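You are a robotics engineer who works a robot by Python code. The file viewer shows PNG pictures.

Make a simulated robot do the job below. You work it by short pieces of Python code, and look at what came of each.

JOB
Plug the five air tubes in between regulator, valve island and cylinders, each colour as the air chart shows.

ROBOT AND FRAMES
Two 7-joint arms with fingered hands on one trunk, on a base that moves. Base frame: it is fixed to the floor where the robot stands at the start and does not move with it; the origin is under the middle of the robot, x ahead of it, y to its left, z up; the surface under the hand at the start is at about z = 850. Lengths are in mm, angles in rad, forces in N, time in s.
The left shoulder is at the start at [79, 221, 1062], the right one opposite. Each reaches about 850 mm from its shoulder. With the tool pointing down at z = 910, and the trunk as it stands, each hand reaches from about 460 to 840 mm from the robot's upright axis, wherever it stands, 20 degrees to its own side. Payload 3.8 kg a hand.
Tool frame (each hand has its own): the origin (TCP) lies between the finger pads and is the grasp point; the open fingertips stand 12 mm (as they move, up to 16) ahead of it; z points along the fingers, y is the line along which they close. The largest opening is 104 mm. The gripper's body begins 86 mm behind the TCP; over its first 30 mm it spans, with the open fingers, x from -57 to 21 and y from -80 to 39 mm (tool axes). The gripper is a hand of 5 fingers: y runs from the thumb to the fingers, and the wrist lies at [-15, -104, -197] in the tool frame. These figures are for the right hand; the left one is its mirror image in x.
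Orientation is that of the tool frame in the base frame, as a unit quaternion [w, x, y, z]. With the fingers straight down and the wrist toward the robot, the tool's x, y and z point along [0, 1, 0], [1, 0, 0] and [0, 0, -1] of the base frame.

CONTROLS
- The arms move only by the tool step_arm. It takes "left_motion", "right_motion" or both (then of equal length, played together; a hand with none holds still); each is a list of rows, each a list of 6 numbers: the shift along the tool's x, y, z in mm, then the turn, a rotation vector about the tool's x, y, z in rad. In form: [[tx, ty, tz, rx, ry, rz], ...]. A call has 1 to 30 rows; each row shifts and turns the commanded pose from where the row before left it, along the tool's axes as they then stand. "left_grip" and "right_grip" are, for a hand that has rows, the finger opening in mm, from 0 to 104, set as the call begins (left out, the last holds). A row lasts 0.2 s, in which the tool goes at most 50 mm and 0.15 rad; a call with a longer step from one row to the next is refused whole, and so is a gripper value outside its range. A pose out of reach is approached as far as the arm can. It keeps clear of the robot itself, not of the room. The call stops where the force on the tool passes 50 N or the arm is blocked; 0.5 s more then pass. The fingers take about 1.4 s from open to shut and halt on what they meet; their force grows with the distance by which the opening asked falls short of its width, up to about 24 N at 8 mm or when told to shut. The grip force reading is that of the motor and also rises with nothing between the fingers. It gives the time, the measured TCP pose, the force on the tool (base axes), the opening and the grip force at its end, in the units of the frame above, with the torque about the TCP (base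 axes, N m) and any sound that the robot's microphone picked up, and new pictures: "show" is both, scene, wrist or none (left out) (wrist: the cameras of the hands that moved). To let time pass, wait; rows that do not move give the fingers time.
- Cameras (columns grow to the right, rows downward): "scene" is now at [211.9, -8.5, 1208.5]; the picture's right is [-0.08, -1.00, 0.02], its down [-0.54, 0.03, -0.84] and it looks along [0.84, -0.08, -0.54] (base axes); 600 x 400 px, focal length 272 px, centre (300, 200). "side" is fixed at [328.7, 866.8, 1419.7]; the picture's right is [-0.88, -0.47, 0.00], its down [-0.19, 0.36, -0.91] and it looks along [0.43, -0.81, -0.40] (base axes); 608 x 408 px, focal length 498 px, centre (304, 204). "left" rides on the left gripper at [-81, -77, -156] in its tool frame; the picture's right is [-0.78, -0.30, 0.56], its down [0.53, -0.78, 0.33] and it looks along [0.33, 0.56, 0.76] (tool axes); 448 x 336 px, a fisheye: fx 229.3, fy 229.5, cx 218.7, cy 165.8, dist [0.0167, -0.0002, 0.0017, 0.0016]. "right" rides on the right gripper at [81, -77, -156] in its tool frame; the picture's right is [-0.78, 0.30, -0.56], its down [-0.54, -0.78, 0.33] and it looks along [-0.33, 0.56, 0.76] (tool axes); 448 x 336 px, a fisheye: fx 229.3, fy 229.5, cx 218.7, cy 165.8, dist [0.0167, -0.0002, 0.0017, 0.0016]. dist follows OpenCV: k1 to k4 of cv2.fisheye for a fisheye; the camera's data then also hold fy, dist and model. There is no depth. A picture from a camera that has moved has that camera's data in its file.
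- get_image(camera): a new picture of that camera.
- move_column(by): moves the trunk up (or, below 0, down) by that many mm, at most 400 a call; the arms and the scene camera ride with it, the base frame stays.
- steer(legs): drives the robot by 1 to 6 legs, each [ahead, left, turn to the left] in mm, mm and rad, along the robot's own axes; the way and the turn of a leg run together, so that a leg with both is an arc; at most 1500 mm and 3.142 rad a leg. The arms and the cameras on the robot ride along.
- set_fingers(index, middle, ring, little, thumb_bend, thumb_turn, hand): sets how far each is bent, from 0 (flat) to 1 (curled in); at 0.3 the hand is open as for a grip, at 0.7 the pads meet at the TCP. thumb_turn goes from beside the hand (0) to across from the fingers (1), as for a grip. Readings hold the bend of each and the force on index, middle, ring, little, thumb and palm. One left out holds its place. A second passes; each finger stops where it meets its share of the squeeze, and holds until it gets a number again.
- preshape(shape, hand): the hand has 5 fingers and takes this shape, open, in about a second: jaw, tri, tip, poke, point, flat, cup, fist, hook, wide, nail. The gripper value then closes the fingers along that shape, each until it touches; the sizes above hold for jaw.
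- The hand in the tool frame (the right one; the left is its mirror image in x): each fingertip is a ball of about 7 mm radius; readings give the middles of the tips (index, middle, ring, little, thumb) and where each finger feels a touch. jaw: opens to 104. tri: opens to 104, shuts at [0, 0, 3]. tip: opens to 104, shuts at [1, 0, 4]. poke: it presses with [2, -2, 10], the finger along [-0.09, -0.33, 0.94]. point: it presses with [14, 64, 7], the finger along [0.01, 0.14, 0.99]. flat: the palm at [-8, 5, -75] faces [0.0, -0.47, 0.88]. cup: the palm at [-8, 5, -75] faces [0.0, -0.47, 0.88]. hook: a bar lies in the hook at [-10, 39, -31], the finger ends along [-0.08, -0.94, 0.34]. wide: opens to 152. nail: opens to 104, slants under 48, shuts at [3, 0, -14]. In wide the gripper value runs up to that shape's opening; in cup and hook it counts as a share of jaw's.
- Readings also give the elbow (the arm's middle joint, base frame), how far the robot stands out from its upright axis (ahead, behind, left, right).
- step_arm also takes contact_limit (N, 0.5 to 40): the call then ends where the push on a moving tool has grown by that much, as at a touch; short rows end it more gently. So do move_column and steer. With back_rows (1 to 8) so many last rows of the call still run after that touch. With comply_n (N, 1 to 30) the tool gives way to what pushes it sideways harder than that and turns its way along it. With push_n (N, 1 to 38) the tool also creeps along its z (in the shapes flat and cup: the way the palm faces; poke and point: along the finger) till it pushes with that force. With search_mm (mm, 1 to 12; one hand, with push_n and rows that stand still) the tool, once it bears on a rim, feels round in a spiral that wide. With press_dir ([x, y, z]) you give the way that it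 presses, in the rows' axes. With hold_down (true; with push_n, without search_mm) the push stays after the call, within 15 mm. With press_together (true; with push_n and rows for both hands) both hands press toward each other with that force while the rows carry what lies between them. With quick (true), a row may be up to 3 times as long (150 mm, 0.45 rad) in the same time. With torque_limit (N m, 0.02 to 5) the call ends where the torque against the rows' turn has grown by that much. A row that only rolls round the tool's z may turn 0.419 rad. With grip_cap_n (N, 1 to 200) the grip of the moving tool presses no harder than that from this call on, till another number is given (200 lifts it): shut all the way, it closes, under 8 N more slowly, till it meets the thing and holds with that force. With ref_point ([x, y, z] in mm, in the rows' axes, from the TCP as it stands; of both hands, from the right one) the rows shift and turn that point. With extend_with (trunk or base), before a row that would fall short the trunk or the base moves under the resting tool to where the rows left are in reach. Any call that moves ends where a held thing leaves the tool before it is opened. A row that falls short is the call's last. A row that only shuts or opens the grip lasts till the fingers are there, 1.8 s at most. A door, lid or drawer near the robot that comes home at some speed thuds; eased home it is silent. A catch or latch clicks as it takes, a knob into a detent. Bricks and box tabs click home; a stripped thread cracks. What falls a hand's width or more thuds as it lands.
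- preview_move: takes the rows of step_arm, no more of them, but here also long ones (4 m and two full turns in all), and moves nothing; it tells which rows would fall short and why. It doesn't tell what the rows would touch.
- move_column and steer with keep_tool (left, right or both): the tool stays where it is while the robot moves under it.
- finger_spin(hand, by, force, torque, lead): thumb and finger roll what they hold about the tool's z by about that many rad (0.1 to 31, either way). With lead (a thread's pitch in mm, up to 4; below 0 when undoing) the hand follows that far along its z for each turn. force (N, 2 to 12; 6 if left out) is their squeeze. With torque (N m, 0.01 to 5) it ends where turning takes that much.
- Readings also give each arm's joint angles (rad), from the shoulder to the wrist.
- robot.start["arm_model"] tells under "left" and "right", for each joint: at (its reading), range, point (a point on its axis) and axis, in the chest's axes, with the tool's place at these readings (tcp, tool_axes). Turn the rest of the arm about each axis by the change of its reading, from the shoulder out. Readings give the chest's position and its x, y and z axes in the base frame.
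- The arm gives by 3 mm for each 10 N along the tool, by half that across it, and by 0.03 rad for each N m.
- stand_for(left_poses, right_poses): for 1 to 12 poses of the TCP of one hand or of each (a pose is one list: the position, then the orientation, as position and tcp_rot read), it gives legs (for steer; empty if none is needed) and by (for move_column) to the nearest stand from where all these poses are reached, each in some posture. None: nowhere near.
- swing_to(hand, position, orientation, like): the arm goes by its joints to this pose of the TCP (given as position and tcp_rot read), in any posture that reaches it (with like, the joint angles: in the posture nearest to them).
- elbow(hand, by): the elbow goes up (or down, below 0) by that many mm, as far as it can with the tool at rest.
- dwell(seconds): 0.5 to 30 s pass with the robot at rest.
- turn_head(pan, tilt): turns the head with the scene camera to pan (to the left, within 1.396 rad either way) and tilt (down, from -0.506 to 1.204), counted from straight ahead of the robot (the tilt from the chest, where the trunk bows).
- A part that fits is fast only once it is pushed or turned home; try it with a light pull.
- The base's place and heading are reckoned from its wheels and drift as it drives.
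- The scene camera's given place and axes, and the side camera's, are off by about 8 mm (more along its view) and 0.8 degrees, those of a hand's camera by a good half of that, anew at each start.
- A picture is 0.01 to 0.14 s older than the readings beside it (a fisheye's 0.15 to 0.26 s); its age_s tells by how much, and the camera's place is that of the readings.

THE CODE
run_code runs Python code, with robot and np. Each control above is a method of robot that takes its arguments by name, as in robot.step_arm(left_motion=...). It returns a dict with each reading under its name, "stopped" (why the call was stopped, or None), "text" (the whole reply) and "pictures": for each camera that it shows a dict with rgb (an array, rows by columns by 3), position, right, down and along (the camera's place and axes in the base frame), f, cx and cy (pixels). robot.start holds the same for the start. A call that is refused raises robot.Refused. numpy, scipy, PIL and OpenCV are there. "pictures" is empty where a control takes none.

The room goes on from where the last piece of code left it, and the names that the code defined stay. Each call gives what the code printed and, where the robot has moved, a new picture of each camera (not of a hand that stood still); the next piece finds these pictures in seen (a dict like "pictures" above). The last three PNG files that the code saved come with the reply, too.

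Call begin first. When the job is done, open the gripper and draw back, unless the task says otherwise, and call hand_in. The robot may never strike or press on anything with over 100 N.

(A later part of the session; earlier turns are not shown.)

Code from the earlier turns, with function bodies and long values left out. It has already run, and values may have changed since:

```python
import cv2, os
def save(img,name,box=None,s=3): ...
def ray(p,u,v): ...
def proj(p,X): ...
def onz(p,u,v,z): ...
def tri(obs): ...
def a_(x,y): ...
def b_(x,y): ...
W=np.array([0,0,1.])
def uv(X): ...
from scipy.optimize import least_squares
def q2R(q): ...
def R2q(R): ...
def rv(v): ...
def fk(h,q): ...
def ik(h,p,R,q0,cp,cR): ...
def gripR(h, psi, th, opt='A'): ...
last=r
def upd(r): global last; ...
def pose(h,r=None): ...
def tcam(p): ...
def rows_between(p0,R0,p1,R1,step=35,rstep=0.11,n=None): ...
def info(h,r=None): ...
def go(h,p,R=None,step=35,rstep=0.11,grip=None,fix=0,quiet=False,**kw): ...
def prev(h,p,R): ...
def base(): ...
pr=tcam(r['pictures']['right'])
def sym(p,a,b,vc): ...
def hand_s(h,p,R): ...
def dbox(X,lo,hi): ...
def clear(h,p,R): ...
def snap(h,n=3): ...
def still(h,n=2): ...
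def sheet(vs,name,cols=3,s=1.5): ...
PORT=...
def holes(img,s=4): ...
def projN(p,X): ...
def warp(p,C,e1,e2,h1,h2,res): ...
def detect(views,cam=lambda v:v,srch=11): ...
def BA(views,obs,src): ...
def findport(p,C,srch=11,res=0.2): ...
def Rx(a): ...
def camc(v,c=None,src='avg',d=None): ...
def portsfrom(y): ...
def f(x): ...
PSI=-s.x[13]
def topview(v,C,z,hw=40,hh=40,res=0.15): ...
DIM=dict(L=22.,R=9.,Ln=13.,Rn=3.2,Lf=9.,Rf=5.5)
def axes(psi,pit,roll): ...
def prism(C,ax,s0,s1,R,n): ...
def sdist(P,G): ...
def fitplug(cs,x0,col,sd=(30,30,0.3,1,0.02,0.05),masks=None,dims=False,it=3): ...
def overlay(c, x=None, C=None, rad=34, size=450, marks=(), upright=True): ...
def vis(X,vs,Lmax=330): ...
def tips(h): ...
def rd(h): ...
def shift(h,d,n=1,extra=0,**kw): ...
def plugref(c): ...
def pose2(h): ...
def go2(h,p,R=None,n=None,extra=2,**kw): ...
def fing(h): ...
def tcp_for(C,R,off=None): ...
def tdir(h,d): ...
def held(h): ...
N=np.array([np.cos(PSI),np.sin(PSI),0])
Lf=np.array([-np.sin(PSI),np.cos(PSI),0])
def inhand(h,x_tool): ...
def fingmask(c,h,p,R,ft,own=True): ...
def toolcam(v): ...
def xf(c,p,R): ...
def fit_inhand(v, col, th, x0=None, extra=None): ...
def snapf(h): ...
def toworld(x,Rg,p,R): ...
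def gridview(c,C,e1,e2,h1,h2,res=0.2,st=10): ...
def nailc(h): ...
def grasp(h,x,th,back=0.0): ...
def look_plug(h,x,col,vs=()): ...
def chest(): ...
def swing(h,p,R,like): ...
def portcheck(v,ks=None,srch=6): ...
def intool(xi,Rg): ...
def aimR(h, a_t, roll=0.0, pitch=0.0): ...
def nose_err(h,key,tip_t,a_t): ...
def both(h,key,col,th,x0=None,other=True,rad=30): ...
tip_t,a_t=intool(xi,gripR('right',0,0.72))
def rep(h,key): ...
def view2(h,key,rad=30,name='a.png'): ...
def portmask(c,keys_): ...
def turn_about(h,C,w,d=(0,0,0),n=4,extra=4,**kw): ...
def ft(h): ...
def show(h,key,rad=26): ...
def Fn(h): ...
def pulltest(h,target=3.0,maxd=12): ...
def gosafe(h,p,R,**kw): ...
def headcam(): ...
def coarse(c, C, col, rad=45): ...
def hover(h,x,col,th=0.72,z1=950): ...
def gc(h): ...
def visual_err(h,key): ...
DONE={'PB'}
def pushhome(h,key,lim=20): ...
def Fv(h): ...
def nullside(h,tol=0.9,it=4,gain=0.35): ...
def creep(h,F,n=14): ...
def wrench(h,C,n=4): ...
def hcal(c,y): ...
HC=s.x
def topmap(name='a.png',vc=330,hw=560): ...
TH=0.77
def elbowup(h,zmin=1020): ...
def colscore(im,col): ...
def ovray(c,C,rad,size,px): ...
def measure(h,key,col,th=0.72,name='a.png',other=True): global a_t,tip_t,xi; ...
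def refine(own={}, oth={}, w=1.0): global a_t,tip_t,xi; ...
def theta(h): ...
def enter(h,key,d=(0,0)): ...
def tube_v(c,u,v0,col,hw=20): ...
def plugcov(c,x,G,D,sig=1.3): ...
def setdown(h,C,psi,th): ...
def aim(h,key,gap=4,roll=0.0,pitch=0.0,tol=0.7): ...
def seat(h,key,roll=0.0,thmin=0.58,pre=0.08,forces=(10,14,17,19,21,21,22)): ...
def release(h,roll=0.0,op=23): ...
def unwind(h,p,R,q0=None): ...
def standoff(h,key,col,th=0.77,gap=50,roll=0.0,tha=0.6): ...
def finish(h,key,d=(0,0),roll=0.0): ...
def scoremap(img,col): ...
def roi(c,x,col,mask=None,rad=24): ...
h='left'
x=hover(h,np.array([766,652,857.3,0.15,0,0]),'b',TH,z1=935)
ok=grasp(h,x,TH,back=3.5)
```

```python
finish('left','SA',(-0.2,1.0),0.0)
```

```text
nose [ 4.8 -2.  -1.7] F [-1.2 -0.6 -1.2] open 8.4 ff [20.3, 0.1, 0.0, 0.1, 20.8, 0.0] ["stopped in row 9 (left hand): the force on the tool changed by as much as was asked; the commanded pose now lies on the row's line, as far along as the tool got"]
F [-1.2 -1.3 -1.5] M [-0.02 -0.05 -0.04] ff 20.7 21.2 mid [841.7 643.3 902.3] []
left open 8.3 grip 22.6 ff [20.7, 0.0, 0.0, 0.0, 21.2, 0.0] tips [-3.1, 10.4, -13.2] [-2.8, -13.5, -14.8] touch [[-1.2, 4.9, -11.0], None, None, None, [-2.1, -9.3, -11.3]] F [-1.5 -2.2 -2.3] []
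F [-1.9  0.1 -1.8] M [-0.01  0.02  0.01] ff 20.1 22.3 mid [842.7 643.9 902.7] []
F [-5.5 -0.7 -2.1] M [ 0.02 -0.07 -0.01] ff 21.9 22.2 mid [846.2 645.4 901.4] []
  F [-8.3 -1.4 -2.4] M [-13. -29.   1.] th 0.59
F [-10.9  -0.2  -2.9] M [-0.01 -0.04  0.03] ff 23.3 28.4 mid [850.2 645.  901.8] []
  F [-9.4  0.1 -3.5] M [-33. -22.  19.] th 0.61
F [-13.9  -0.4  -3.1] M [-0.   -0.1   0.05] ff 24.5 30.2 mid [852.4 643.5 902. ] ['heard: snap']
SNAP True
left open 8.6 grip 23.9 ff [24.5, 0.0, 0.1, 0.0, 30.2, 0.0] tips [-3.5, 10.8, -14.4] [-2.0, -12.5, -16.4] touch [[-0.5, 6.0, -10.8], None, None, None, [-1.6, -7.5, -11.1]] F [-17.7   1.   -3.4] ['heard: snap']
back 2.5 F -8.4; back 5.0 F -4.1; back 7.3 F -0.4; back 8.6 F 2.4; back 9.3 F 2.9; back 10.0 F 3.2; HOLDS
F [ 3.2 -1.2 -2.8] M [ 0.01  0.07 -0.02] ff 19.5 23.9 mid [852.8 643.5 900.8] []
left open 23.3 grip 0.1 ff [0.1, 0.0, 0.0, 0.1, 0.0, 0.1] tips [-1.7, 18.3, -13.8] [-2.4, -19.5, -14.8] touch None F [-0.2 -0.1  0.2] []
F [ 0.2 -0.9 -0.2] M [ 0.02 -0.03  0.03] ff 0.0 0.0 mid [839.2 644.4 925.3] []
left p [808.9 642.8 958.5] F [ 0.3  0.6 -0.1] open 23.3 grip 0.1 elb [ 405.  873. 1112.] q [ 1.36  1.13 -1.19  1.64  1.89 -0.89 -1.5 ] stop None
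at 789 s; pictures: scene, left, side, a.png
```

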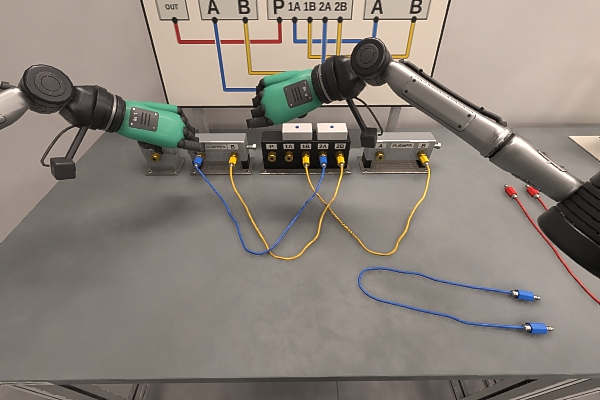

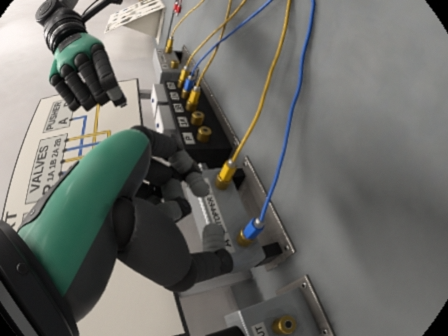

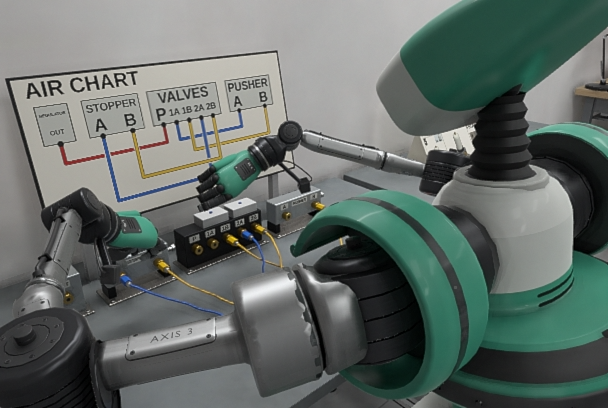

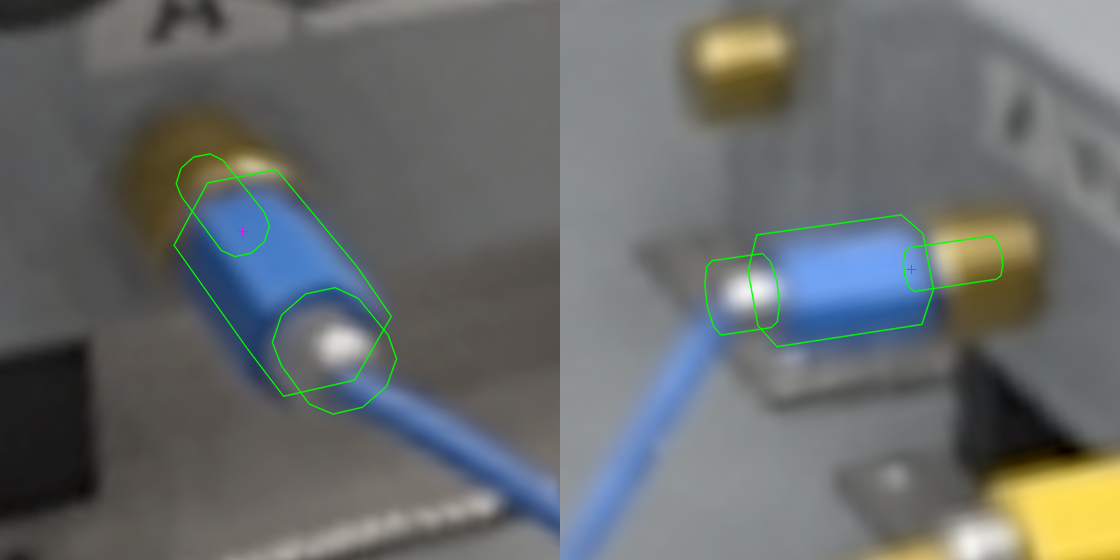

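```python
gosafe('left',[740,700,1050],gripR('left',-0.2,0.7))
gosafe('right',[740,130,1050],gripR('right',0,0.7))
for z in [0,60,120,180]:
    print(z,[(onz(pr,a/3,b/3,z)[:2]-[92.5,400.8]).round(0) for a,b in [(250,595),(290,608),(340,595),(440,572),(520,540),(548,490),(236,480)]])
r=upd(robot.turn_head(pan=-0.6,tilt=1.1));hc2=hcal(snap('scene'),HC);save(hc2['rgb'],'a.png',None,2)
upd(robot.turn_head(pan=0,tilt=0.65))
```

```text
left p [ 738.5  698.4 1050.2] F [0.2 0.4 0. ] open 23.3 grip 0.1 elb [ 334.  906. 1144.] q [ 1.36  1.42 -1.02  1.77  2.18 -1.1  -1.76] stop None
right p [ 737.9  129.1 1051. ] F [-0.1 -0.1  0. ] open 23.1 grip 0.2 elb [ 331. -108. 1136.] q [ 1.23  1.41 -0.88  1.95  1.93 -0.95 -1.38] stop None
0 [array([ 145., -284.]), array([ 183., -218.]), array([ 181., -120.]), array([180.,  84.]), array([153., 273.]), array([ 59., 375.]), array([ -68., -266.])]
60 [array([ 157., -288.]), array([ 193., -225.]), array([ 190., -133.]), array([190.,  61.]), array([164., 242.]), array([ 74., 339.]), array([ -46., -272.])]
120 [array([ 168., -293.]), array([ 202., -233.]), array([ 200., -145.]), array([200.,  39.]), array([175., 211.]), array([ 90., 303.]), array([ -25., -277.])]
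180 [array([ 179., -298.]), array([ 212., -241.]), array([ 210., -158.]), array([210.,  17.]), array([186., 180.]), array([105., 267.]), array([  -3., -283.])]
at 796 s; pictures: scene, right, left, side, a.png
```

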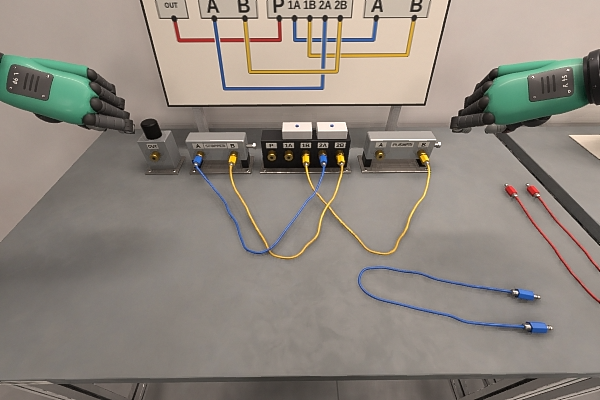

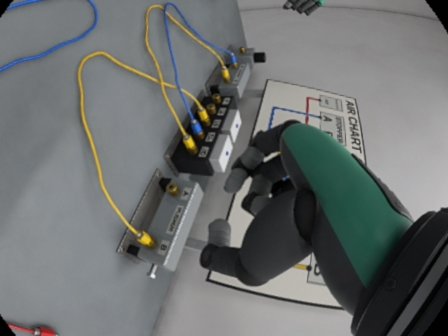

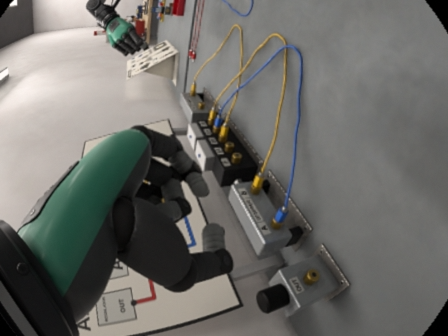

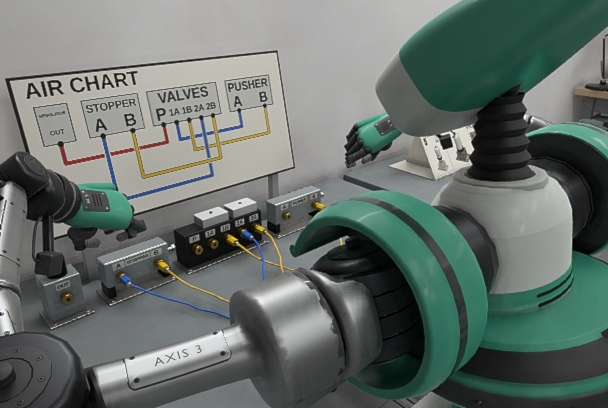

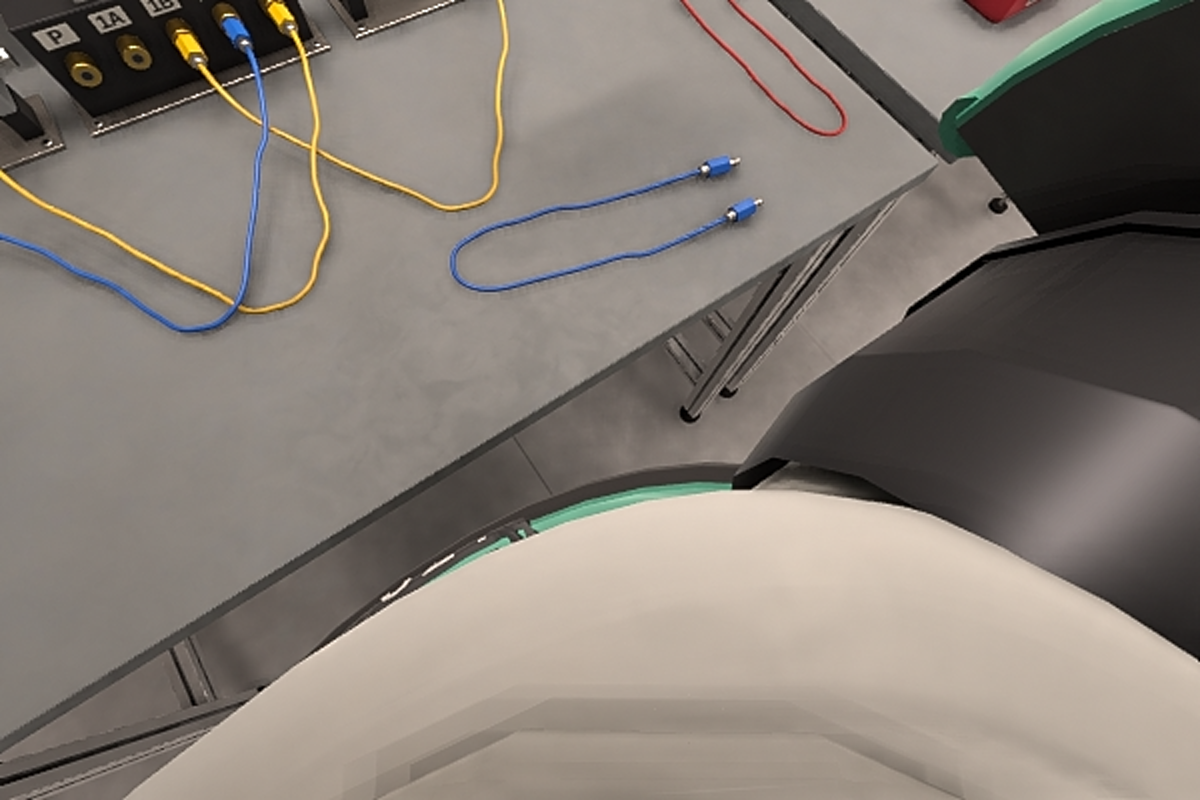

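```python
PORT0={k:v.copy() for k,v in PORT.items()};PSI0=PSI
PORT0['PB']=PORT0['PB']+[0,0.3,0];PORT0['PA']=PORT0['PA']+[0,0.5,0]
r=upd(robot.steer(legs=[[-10,-200,0]]));print(base(),r['stopped'])
def setmap(y):
    global PSI,N,Lf
    Q=rv([0,0,y[3]/1000]);c0=np.array([870,394,0.])
    for k in PORT: PORT[k]=c0+Q@(PORT0[k]-c0)+y[:3]
    PSI=PSI0+y[3]/1000;N=np.array([np.cos(PSI),np.sin(PSI),0]);Lf=np.array([-np.sin(PSI),np.cos(PSI),0])
MAPY=np.zeros(4)
def reloc(vs):
    global MAPY
    for srch in [14,5]:
        ob=[]
        for v in vs:
            c=camc(v)
            for k,X in PORT.items():
                if k in DONE: continue
                d=X-c['position'];L=np.linalg.norm(d);px=proj(c,X)
                if L>400 or d[0]/L<0.45 or not(8<px[0]<440 and 8<px[1]<328): continue
                Y,s,im,q=findport(c,X,srch)
                if s>0.92: ob.append((c,k,proj(c,Y)))
        def f(y):
            Q=rv([0,0,y[3]/1000]);c0=np.array([870,394,0.])
            return np.r_[np.concatenate([proj(c,c0+Q@(PORT0[k]-c0)+y[:3])-px for c,k,px in ob]),(y-MAPY)*[0.03,0.03,0.6,0.03]]
        s=least_squares(f,MAPY,loss='soft_l1');setmap(s.x)
    MAPY=s.x;print('map',s.x,[k for c,k,px in ob],'res',s.fun[:-4].round(1))
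vs=[]
for h,p,ps,th in [('left',[800,490,990],0.1,0.85),('right',[800,230,990],-0.3,0.85),('right',[780,130,980],0.1,0.8),('left',[790,560,990],-0.2,0.8)]:
    gosafe(h,p,gripR(h,ps,th));still(h);vs.append(snap(h))
reloc(vs)
hc=topmap(vc=200)
```

```text
(array([204.5, 197.7]), 0.005, array([ 212.3,  198.6, 1154.8]), array([ 0.92, -0.36, -0.14])) None
left p [800.6 490.  988.3] F [ 0.9  0.  -0.7] open 23.3 grip 0.1 elb [ 347.  696. 1119.] q [ 1.26  1.32 -1.12  1.8   1.8  -0.64 -1.48] stop None
right p [801.3 227.5 988.2] F [ 0.4 -0.3 -0.3] open 23.1 grip 0.1 elb [ 512. -122. 1053.] q [ 1.31  0.46 -1.2   1.81  0.54 -1.09 -0.24] stop None
right p [779.  131.5 980.7] F [-0.4  0.  -1.1] open 23.1 grip 0.1 elb [ 444. -233. 1078.] q [ 1.3   0.89 -1.15  1.9   1.32 -0.76 -1.  ] stop None
left p [789.9 560.4 990.4] F [ 0.6 -0.2  0.5] open 23.3 grip 0.1 elb [ 353.  695. 1115.] q [ 1.21  1.28 -0.98  1.44  2.25 -1.09 -2.13] stop None
map [ 1.72  1.76 -0.06 -4.22] ['P', 'A1', 'P', 'A1', 'PA', 'PA', 'P', 'A1'] res [ 0.3 -0.1  0.4 -0.1  0.1  0.2  0.1  0.2 -0.  -0.4  0.2  0.1 -0.3 -0.  -0.3 -0.1]
at 806 s; pictures: scene, right, left, side, a.png
```

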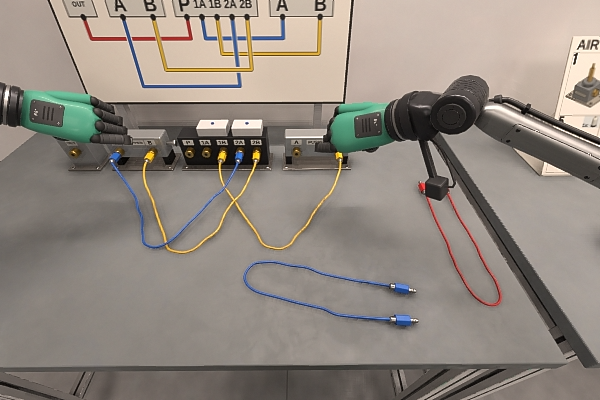

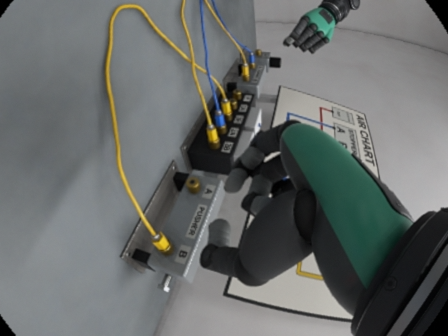

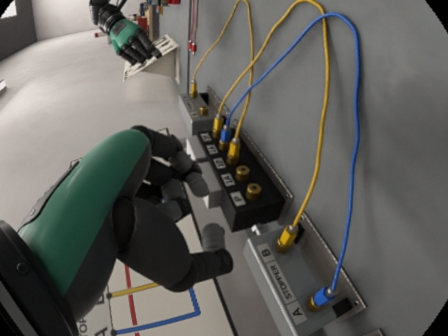

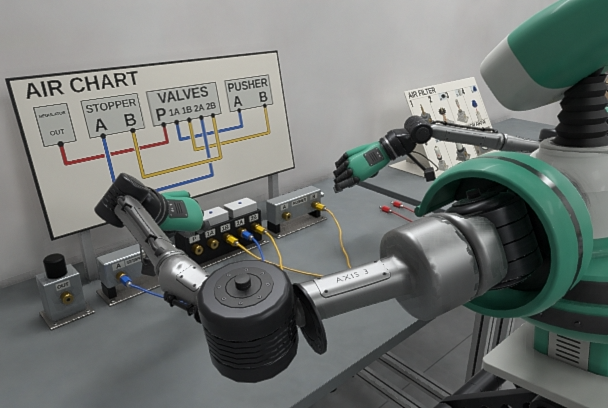

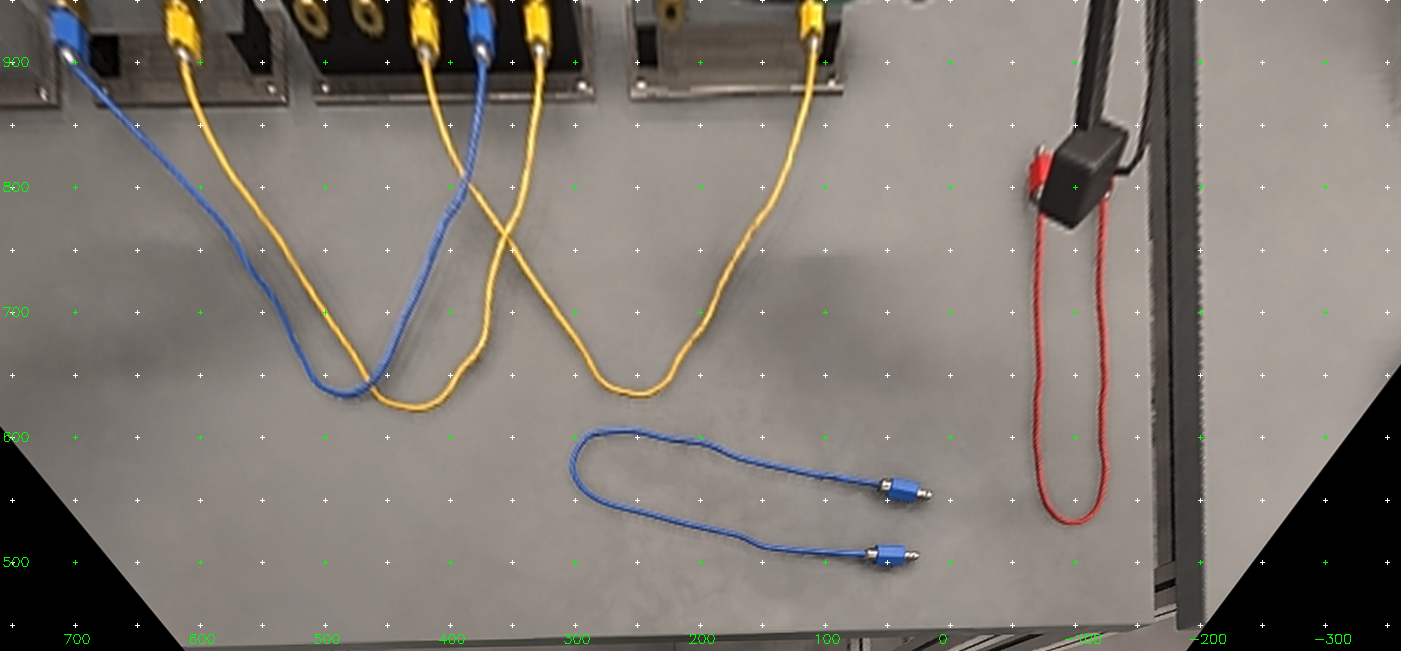

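```python
import inspect
names=[k for k,v in globals().items() if inspect.isfunction(v) and v.__module__ in ('__main__',None,__name__)]
print(names)
c=topmap(vc=300,hw=560)
```

```text
['save', 'ray', 'proj', 'onz', 'tri', 'a_', 'b_', 'uv', 'q2R', 'R2q', 'rv', 'fk', 'ik', 'gripR', 'upd', 'pose', 'tcam', 'rows_between', 'info', 'go', 'prev', 'base', 'sym', 'hand_s', 'dbox', 'clear', 'snap', 'still', 'sheet', 'holes', 'projN', 'warp', 'findport', 'detect', 'camc', 'BA', 'Rx', 'portsfrom', 'f', 'topview', 'axes', 'prism', 'sdist', 'colscore', 'plugcov', 'roi', 'fitplug', 'overlay', 'vis', 'tcp_for', 'tips', 'rd', 'shift', 'plugref', 'pose2', 'go2', 'fing', 'tdir', 'held', 'inhand', 'fingmask', 'toolcam', 'xf', 'fit_inhand', 'snapf', 'toworld', 'gridview', 'setdown', 'nailc', 'look_plug', 'grasp', 'chest', 'swing', 'portcheck', 'intool', 'aimR', 'nose_err', 'aim', 'both', 'rep', 'view2', 'portmask', 'turn_about', 'ft', 'show', 'Fn', 'pulltest', 'gosafe', 'headcam', 'coarse', 'hover', 'gc', 'standoff', 'measure', 'visual_err', 'pushhome', 'Fv', 'nullside', 'creep', 'wrench', 'release', 'hcal', 'topmap', 'elbowup', 'ovray', 'refine', 'theta', 'enter', 'seat', 'tube_v', 'unwind', 'finish', 'scoremap', 'setmap', 'reloc']
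at 806 s; pictures: a.png
```

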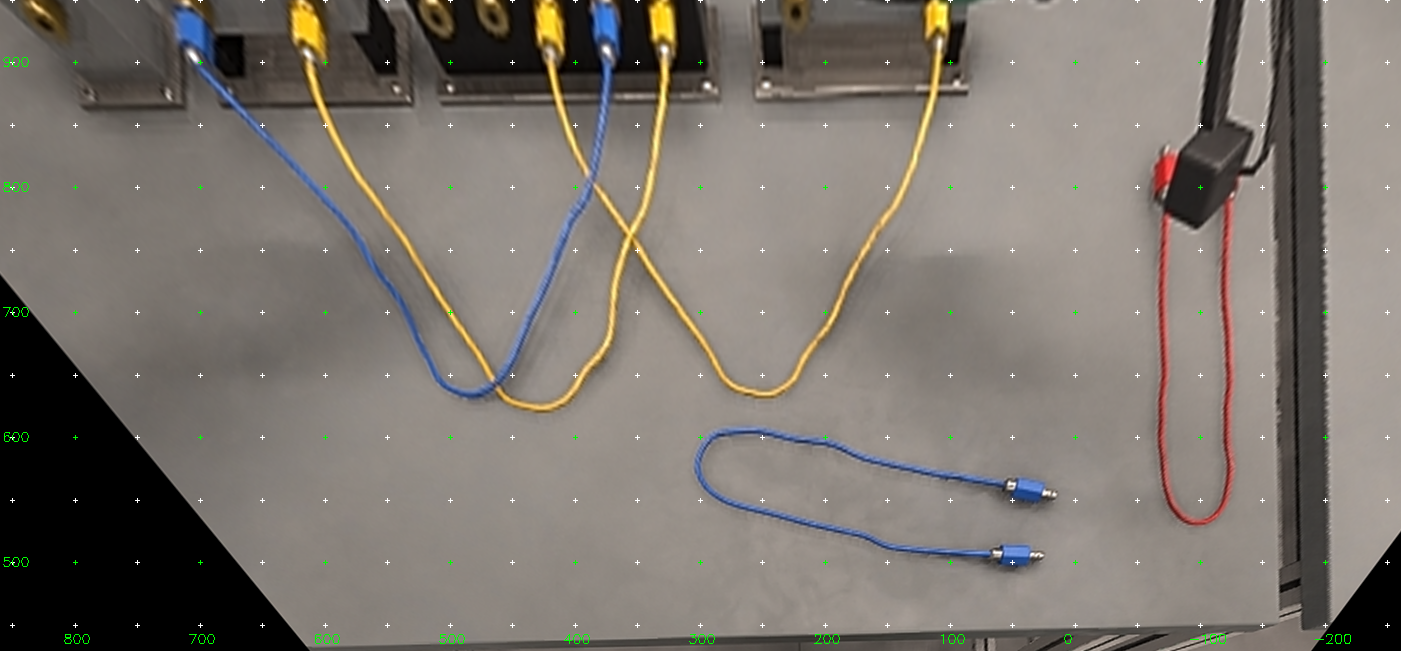

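```python
print(base());info('left');info('right')
R=gripR('right',0.0,0.77)
print(prev('right',[800,-120,1060],R)['text'][:300])
RL=gripR('left',-1.68,TH)
print(prev('left',tcp_for([558,38,950],RL,nailc('left')),RL)['text'][:400])
for z in (950,857):
    q,e,pts=ik('left',tcp_for([558,38,z],RL,nailc('left')),RL,np.array(last['left_joint angles']),*chest());print(q.round(2),e,pts.round(0))
```

```text
(array([204.5, 198. ]), 0.005, array([ 212.1,  200. , 1155.6]), array([ 0.92, -0.36, -0.14]))
left p [790.  560.5 990.8] F [-0.1  0.3 -0.1] open 23.3 grip 0.1 elb [ 353.  695. 1115.] q [ 1.22  1.28 -0.98  1.44  2.25 -1.09 -2.12] stop None
right p [780.  130.9 981.6] F [ 0.2 -0.8  0.4] open 23.1 grip 0.1 elb [ 443. -229. 1079.] q [ 1.3   0.89 -1.15  1.9   1.32 -0.76 -0.99] stop None
every row is in reach
right fingertips at the last pose, as now bent (base frame): [[697.0, -381.0, 1070.0], [673.0, -396.0, 1101.0], [679.0, -402.0, 1118.0], [681.0, -404.0, 1131.0], [682.0, -417.0, 1071.0]]
every row is in reach
left fingertips at the last pose, as now bent (base frame): [[516.0, -160.0, 950.0], [543.0, -158.0, 981.0], [543.0, -164.0, 998.0], [543.0, -168.0, 1011.0], [550.0, -178.0, 951.0]]
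[ 1.38  0.14 -1.33  1.41  2.14 -1.43 -2.32] 0.0021021232954071835 [[ 251.  352. 1150.]
 [ 251.  421. 1150.]
 [ 333.  434. 1122.]
 [ 530.  435. 1061.]
 [ 594.  347. 1065.]
 [ 674.  141. 1094.]
 [ 638.  114. 1062.]]
[ 1.24  0.12 -1.4   1.3   2.04 -1.39 -2.48] 0.0024650666757699492 [[ 251.  352. 1150.]
 [ 251.  421. 1150.]
 [ 328.  432. 1111.]
 [ 515.  428. 1021.]
 [ 582.  344. 1005.]
 [ 674.  141. 1001.]
 [ 638.  114.  969.]]
at 806 s; pictures: scene, side
```

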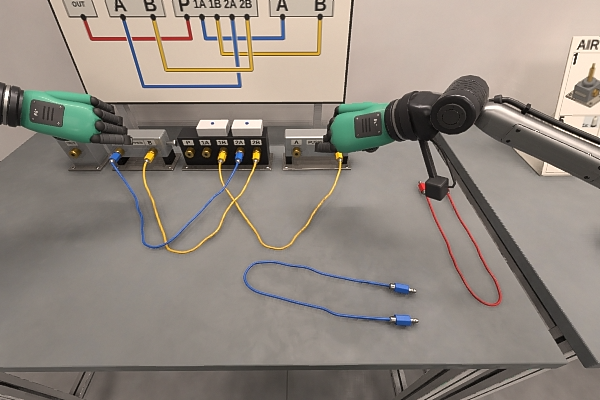

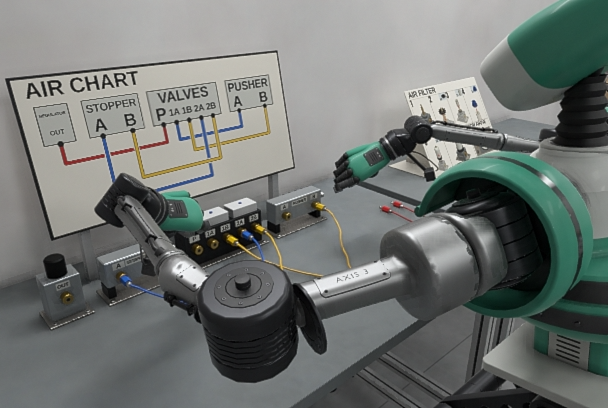

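```python
gosafe('right',[780,-140,1060],gripR('right',0.0,0.77))
h='left'
upd(robot.step_arm(left_motion=[[0]*6]*3,left_grip=27))
gosafe(h,[690,320,1000],gripR(h,-0.8,TH))
x=hover(h,np.array([558,38,857.3,-1.68,0,0]),'b',TH)
elbowup(h,1020);fing(h)
```

```text
right p [ 778.6 -139.5 1060.3] F [-0.7 -0.1  0. ] open 23.1 grip 0.0 elb [ 337. -300. 1129.] q [ 1.27  1.35 -0.88  1.66  2.03 -1.02 -1.65] stop None
left p [690.7 317.3 998.4] F [0.6 0.  0.9] open 26.8 grip 0.0 elb [ 407.  667. 1097.] q [ 1.31  1.07 -1.08  1.82  2.21 -1.18 -2.04] stop None
left p [556.2  29.2 940.8] F [ 0.2  0.9 -0.6] open 26.8 grip 0.0 elb [ 531.  435. 1060.] q [ 1.37  0.15 -1.32  1.42  2.13 -1.44 -2.32] stop None
port offsets (v,z) {}
far [557.4   40.29 857.3   -1.81  -0.03   0.01] 0.109
left p [552.7  26.6 877.8] F [-0.7  0.1  0. ] open 26.8 grip 0.2 elb [ 521.  414. 1039.] q [ 1.3   0.06 -1.38  1.24  2.09 -1.52 -2.54] stop None
plug [557.47  40.31 857.3   -1.83  -0.04  -0.02] 0.105
left open 26.8 grip 0.1 ff [0.1, 0.0, 0.1, 0.1, 0.0, 0.0] tips [-2.1, 21.1, -14.2] [-1.2, -22.1, -15.0] touch None F [ 0.5  0.2 -0.3] []
at 816 s; pictures: scene, right, left, side, a.png
```

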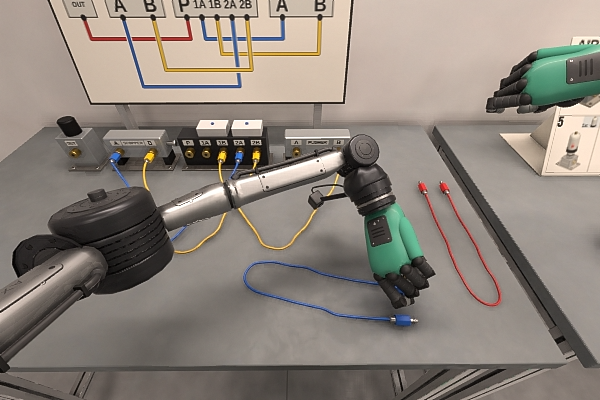

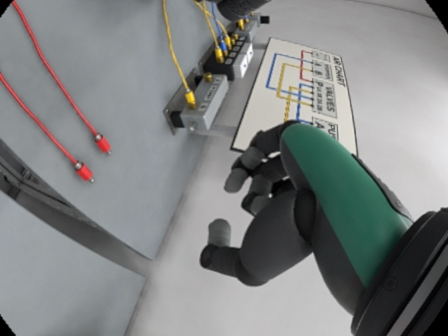

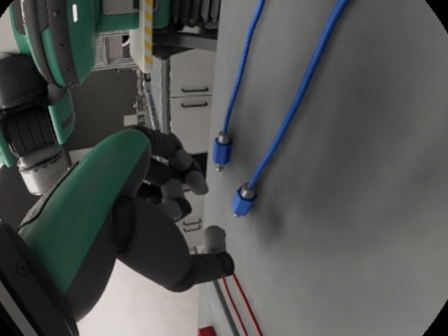

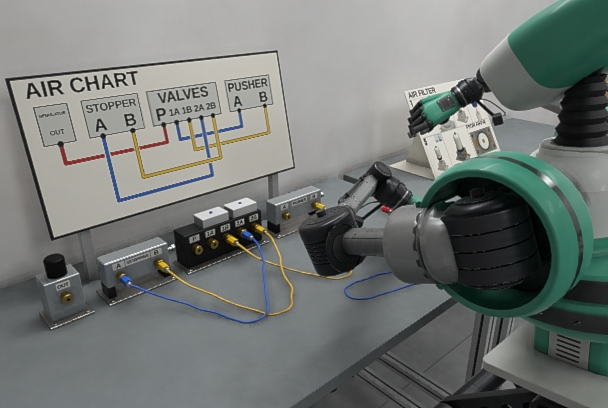

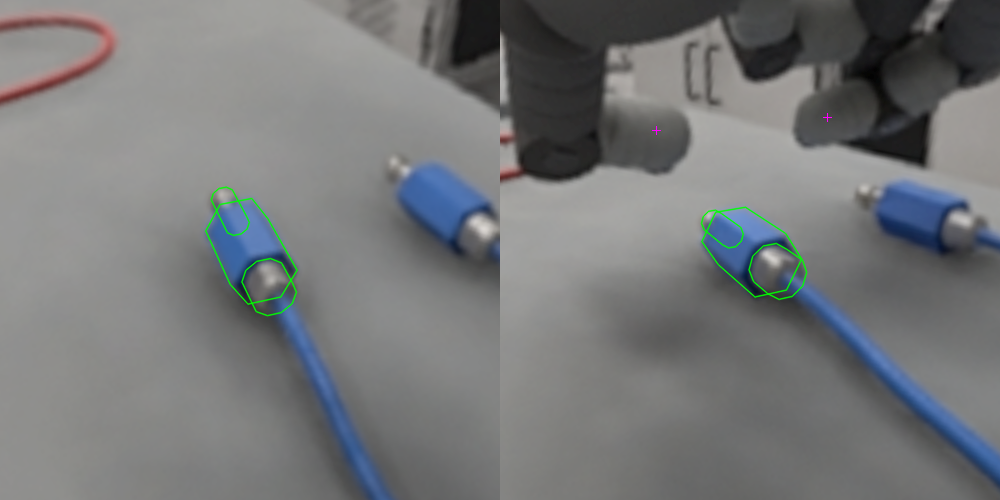

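```python
x[3]=-1.81
ok=grasp(h,x,TH,back=3.2);print(ok);info(h)
if ok:
    shift(h,W*35,n=5);fing(h)
    v=snapf(h);xi,e,c,Rg,mid=fit_inhand(v,'b',TH);print(xi,e,mid)
    sheet([overlay(c,xi,rad=28,size=560)],'a.png',1,1)
```

```text
err [ 0.49  0.22 -0.64]
left open 27.0 grip 0.0 ff [0.4, 0.0, 0.0, 0.0, 1.2, 0.0] tips [-2.1, 21.1, -14.2] [-2.1, -20.6, -15.7] touch [[-5.7, 17.7, -6.2], None, None, None, [-8.3, -15.7, -7.9]] F [-0.8  0.7  1.8] []
[858.18 859.15] stopped in row 12 (left hand): the force on the tool changed by as much as was asked; the commanded pose now lies on the row's line, as far along as the tool got
left open 11.3 grip 5.1 ff [6.3, 0.0, 0.1, 0.1, 6.5, 0.0] tips [-3.1, 12.5, -14.3] [-2.6, -13.6, -15.2] touch [[-2.9, 6.5, -10.9], None, None, None, [-3.7, -9.3, -10.4]] F [-0.6  0.7  3. ] []
left open 10.8 grip 3.1 ff [3.4, 0.1, 0.1, 0.0, 3.5, 0.0] tips [-4.5, 11.6, -13.2] [-2.6, -14.8, -15.7] touch [[-3.8, 6.0, -13.2], None, None, None, [-4.0, -9.6, -12.0]] F [ 0.5  0.1 -0.1] []
left open 9.8 grip 10.8 ff [9.2, 0.0, 0.1, 0.1, 9.2, 0.0] tips [-3.5, 10.9, -13.8] [-3.5, -13.8, -14.9] touch [[-3.5, 6.5, -12.5], None, None, None, [-2.4, -8.7, -12.2]] F [0.1 0.1 0.8] []
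True
left p [553.8  32.  858. ] F [0.1 0.1 0.8] open 9.8 grip 10.8 elb [ 522.  414. 1025.] q [ 1.26  0.07 -1.38  1.23  2.06 -1.52 -2.57] stop None
left open 9.8 grip 10.8 ff [9.3, 0.0, 0.0, 0.0, 9.0, 0.0] tips [-3.5, 10.9, -13.8] [-3.5, -13.8, -14.9] touch [[-3.9, 6.7, -13.3], None, None, None, [-2.8, -9.5, -12.3]] F [ 0.  -0.1 -0.4] []
[-5.71  1.43  6.62 -0.05  0.09 -0.05] 0.10363972680087372 [-12.5    1.45   7.87]
at 828 s; pictures: scene, left, side, a.png
```

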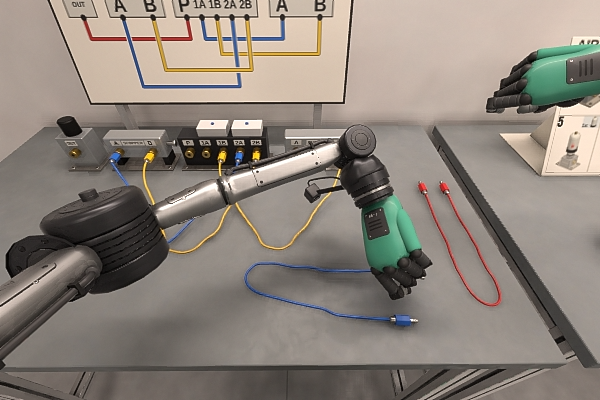

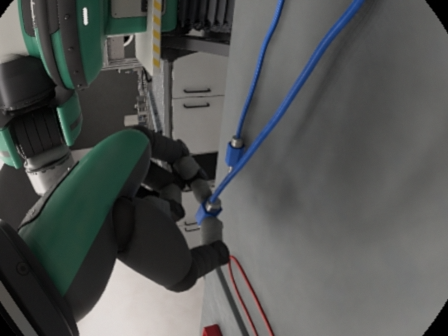

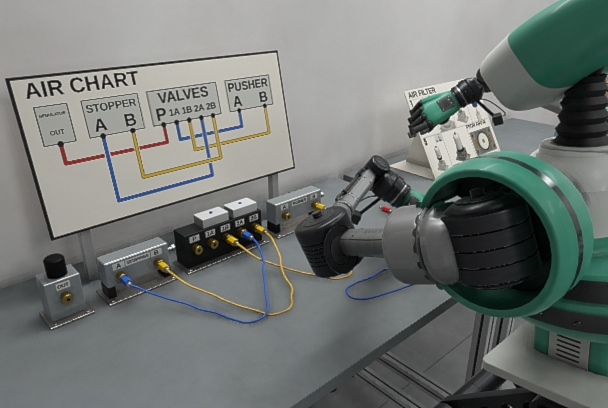

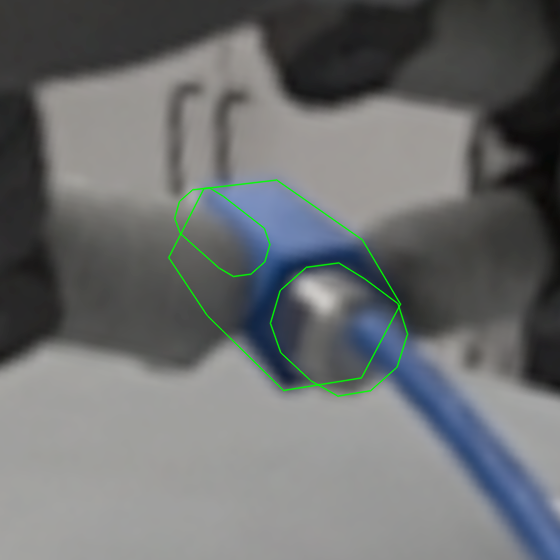

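```python
for C,ps in [([640,70,945],-1.4),([710,180,975],-0.95),([750,300,975],-0.5)]:
    R=gripR(h,ps,0.7)
    gosafe(h,tcp_for(C,R,gc(h)),R,step=14,rstep=0.06);fing(h)
    assert held(h)
```

```text
left p [641.5  57.9 937.6] F [-0.3 -0.6  0.2] open 9.7 grip 10.9 elb [ 529.  457. 1066.] q [ 1.38  0.2  -1.26  1.3   2.07 -1.4  -2.22] stop None
left open 9.7 grip 10.9 ff [9.0, 0.1, 0.0, 0.0, 8.6, 0.0] tips [-3.5, 10.9, -13.8] [-4.6, -13.9, -15.6] touch [[-4.8, 6.1, -13.6], None, None, None, [-5.2, -8.7, -13.3]] F [-0.3 -0.6  0.2] []
left p [715.5 171.2 967.3] F [ 0.1  0.4 -0.9] open 9.7 grip 10.7 elb [ 502.  554. 1080.] q [ 1.4   0.56 -1.2   1.51  2.04 -1.22 -1.96] stop None
left open 9.7 grip 10.7 ff [8.9, 0.0, 0.1, 0.1, 8.5, 0.0] tips [-3.5, 10.9, -13.8] [-4.6, -13.9, -15.6] touch [[-4.3, 5.3, -12.6], None, None, None, [-4.5, -8.7, -13.3]] F [ 0.1  0.4 -0.9] []
left p [759.4 293.3 965.6] F [-0.2 -0.1 -0.8] open 9.7 grip 10.7 elb [ 449.  634. 1088.] q [ 1.36  0.9  -1.18  1.68  1.97 -1.   -1.74] stop None
left open 9.7 grip 10.7 ff [8.9, 0.1, 0.1, 0.0, 8.5, 0.0] tips [-3.5, 10.9, -13.8] [-4.6, -13.9, -15.6] touch [[-3.5, 6.8, -12.8], None, None, None, [-5.2, -8.9, -13.0]] F [-0.2 -0.1 -0.8] []
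at 835 s; pictures: scene, left, side
```

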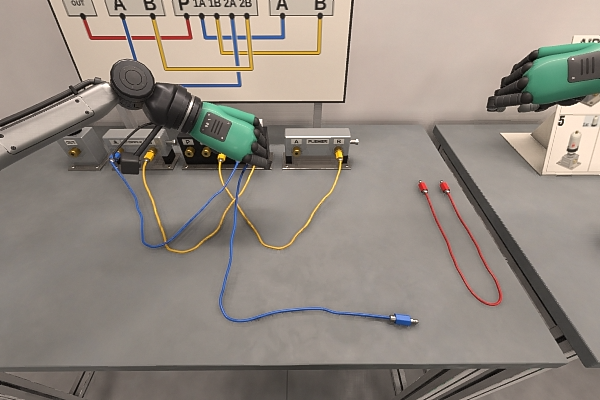

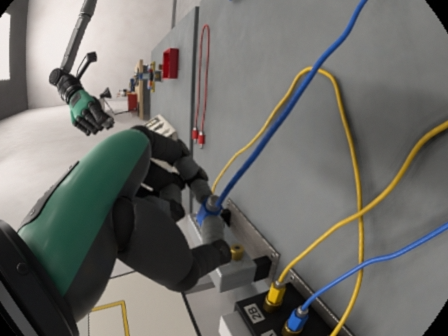

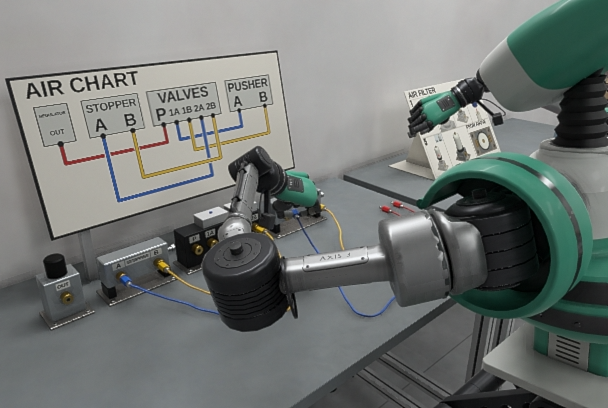

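```python
R=gripR(h,0,0.65)
gosafe(h,tcp_for([790,434,950],R,gc(h)),R,step=14,rstep=0.06);fing(h)
gosafe('right',[840,434-185,1015],gripR('right',0.55,0.95))
standoff(h,'A1','b',TH,gap=45,roll=-0.4,tha=0.65)
```

```text
left p [801.3 433.1 942.8] F [ 0.5 -1.3 -0.6] open 8.4 grip 11.4 elb [ 395.  674. 1104.] q [ 1.31  1.13 -1.19  1.69  1.82 -0.79 -1.44] stop None
left open 8.4 grip 11.4 ff [9.5, 0.0, 0.0, 0.0, 8.9, 0.0] tips [-4.1, 11.0, -13.0] [-2.8, -14.3, -15.3] touch [[-3.1, 5.6, -12.9], None, None, None, [-3.0, -8.2, -11.3]] F [ 0.5 -1.3 -0.6] []
right p [ 839.9  246.5 1012.5] F [ 0.7  0.8 -0.5] open 23.1 grip 0.0 elb [ 515. -126. 1070.] q [ 1.36  0.45 -1.06  1.35  1.78 -0.9  -1.84] stop None
left p [812.2 432.9 893.2] F [ 0.3 -0.7 -0.6] open 8.3 grip 10.8 elb [ 381.  666. 1055.] q [ 1.    1.06 -1.01  1.46  2.41 -0.72 -1.97] stop None
left open 8.3 grip 10.8 ff [9.2, 0.0, 0.0, 0.0, 9.0, 0.0] tips [-4.1, 11.0, -13.0] [-2.8, -14.3, -15.3] touch [[-3.6, 5.7, -12.8], None, None, None, [-3.3, -9.4, -10.4]] F [ 0.3 -0.7 -0.6] []
inhand [-5.84  1.65  6.12  0.03  0.2  -0.44] 0.099 [-12.33   1.65   7.76]
port offsets (v,z) {'A1': array([-0.4, -0.4])}
at 843 s; pictures: scene, right, left, side, a.png
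```

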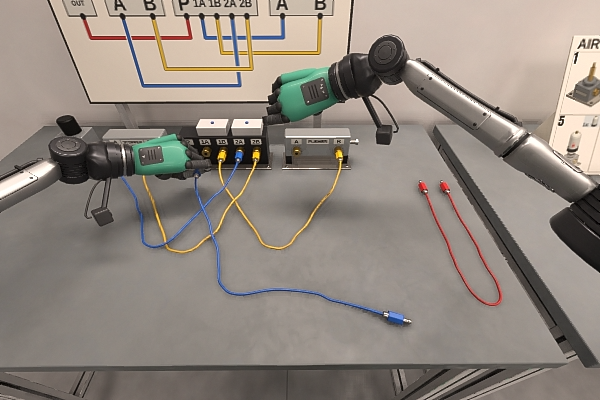

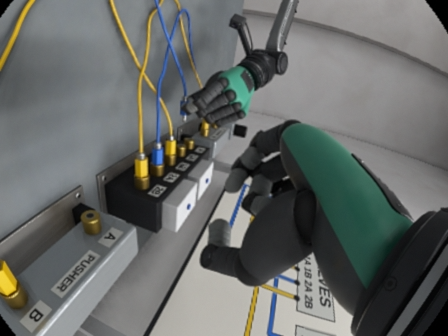

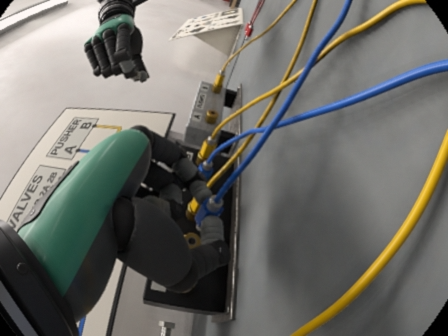

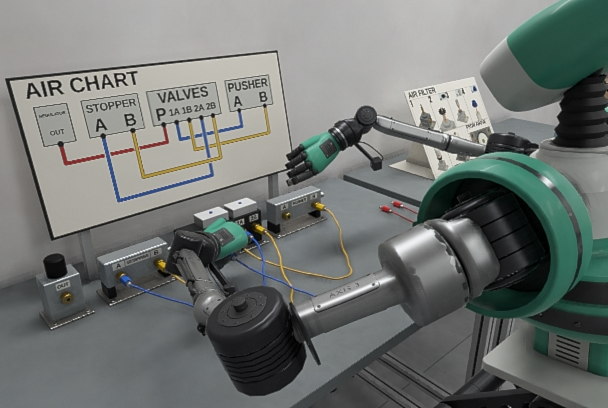

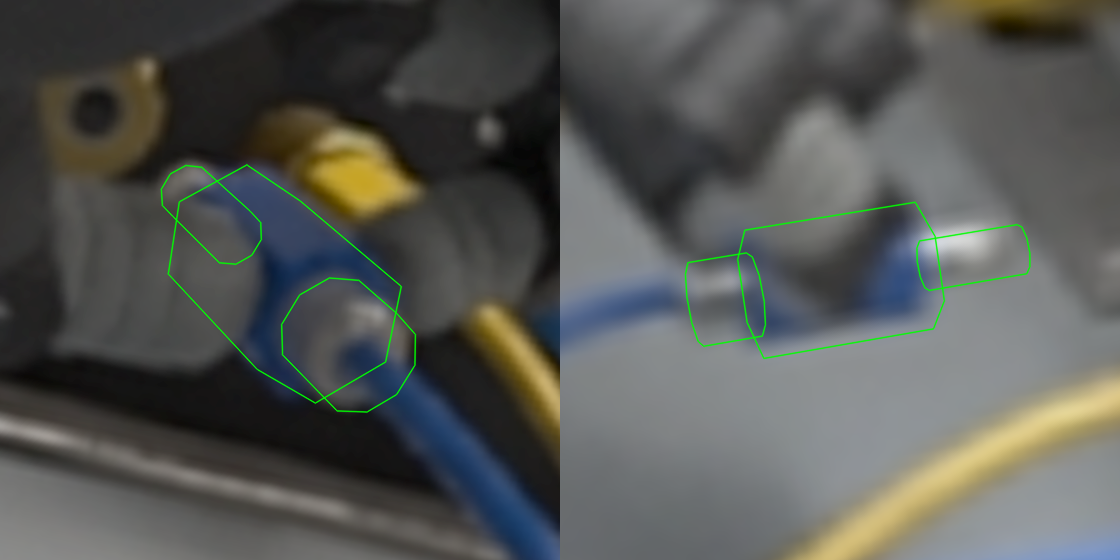

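```python
refine(own={'nose':(186,188),'tail':(350,350)},oth={'nose':(452,240),'tail':(116,297)},w=1.2)
R=aimR(h,a_t,-0.4);print(np.arccos(-R[2,2]),clear(h,PORT['A1']-R@tip_t+N*12,R))
```

```text
refined [-7.28  2.55  6.88  0.01  0.2  -0.38]
0.6875995785195703 [ 24.   9.   9. 138.  89.]
at 843 s; pictures: b.png
```

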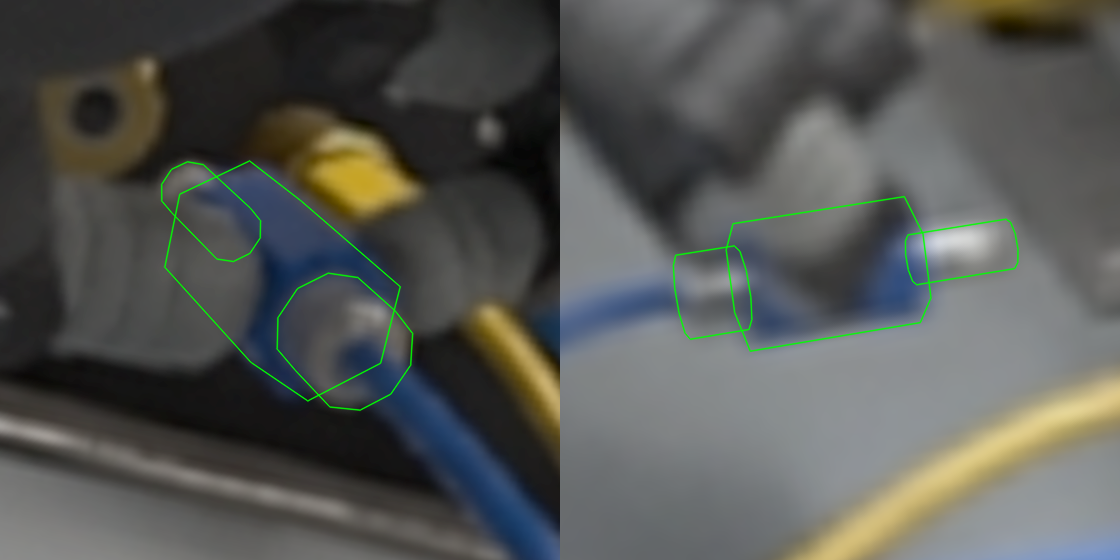

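```python
e=aim(h,'A1',roll=-0.4);print(theta(h));view2(h,'A1',rad=24)
```

```text
vis err [-16.12   0.13   1.07] axis [-0.    0.01] off [0. 0. 0.] []
vis err [-10.95   0.3    0.4 ] axis [-0.    0.01] off [0. 0. 0.] []
vis err [-7.27 -1.16 -1.41] axis [-0.    0.01] off [0. 0. 0.] []
vis err [-4.27  0.43  0.14] axis [-0.  0.] off [0. 0. 0.] []
left p [848.3 430.7 893.7] F [ 0.3 -0.4 -0.7] open 8.8 grip 10.8 elb [ 428.  634. 1051.] q [ 1.12  0.89 -1.03  1.18  2.35 -0.91 -1.93] stop None
left open 8.8 grip 10.8 ff [10.8, 0.1, 0.1, 0.0, 10.7, 0.0] tips [-3.7, 11.7, -14.3] [-2.8, -14.3, -15.3] touch [[-4.1, 6.2, -12.8], None, None, None, [-3.1, -8.8, -11.8]] F [ 0.3 -0.4 -0.7] []
0.5726737702806822
at 850 s; pictures: scene, left, side, a.png
```

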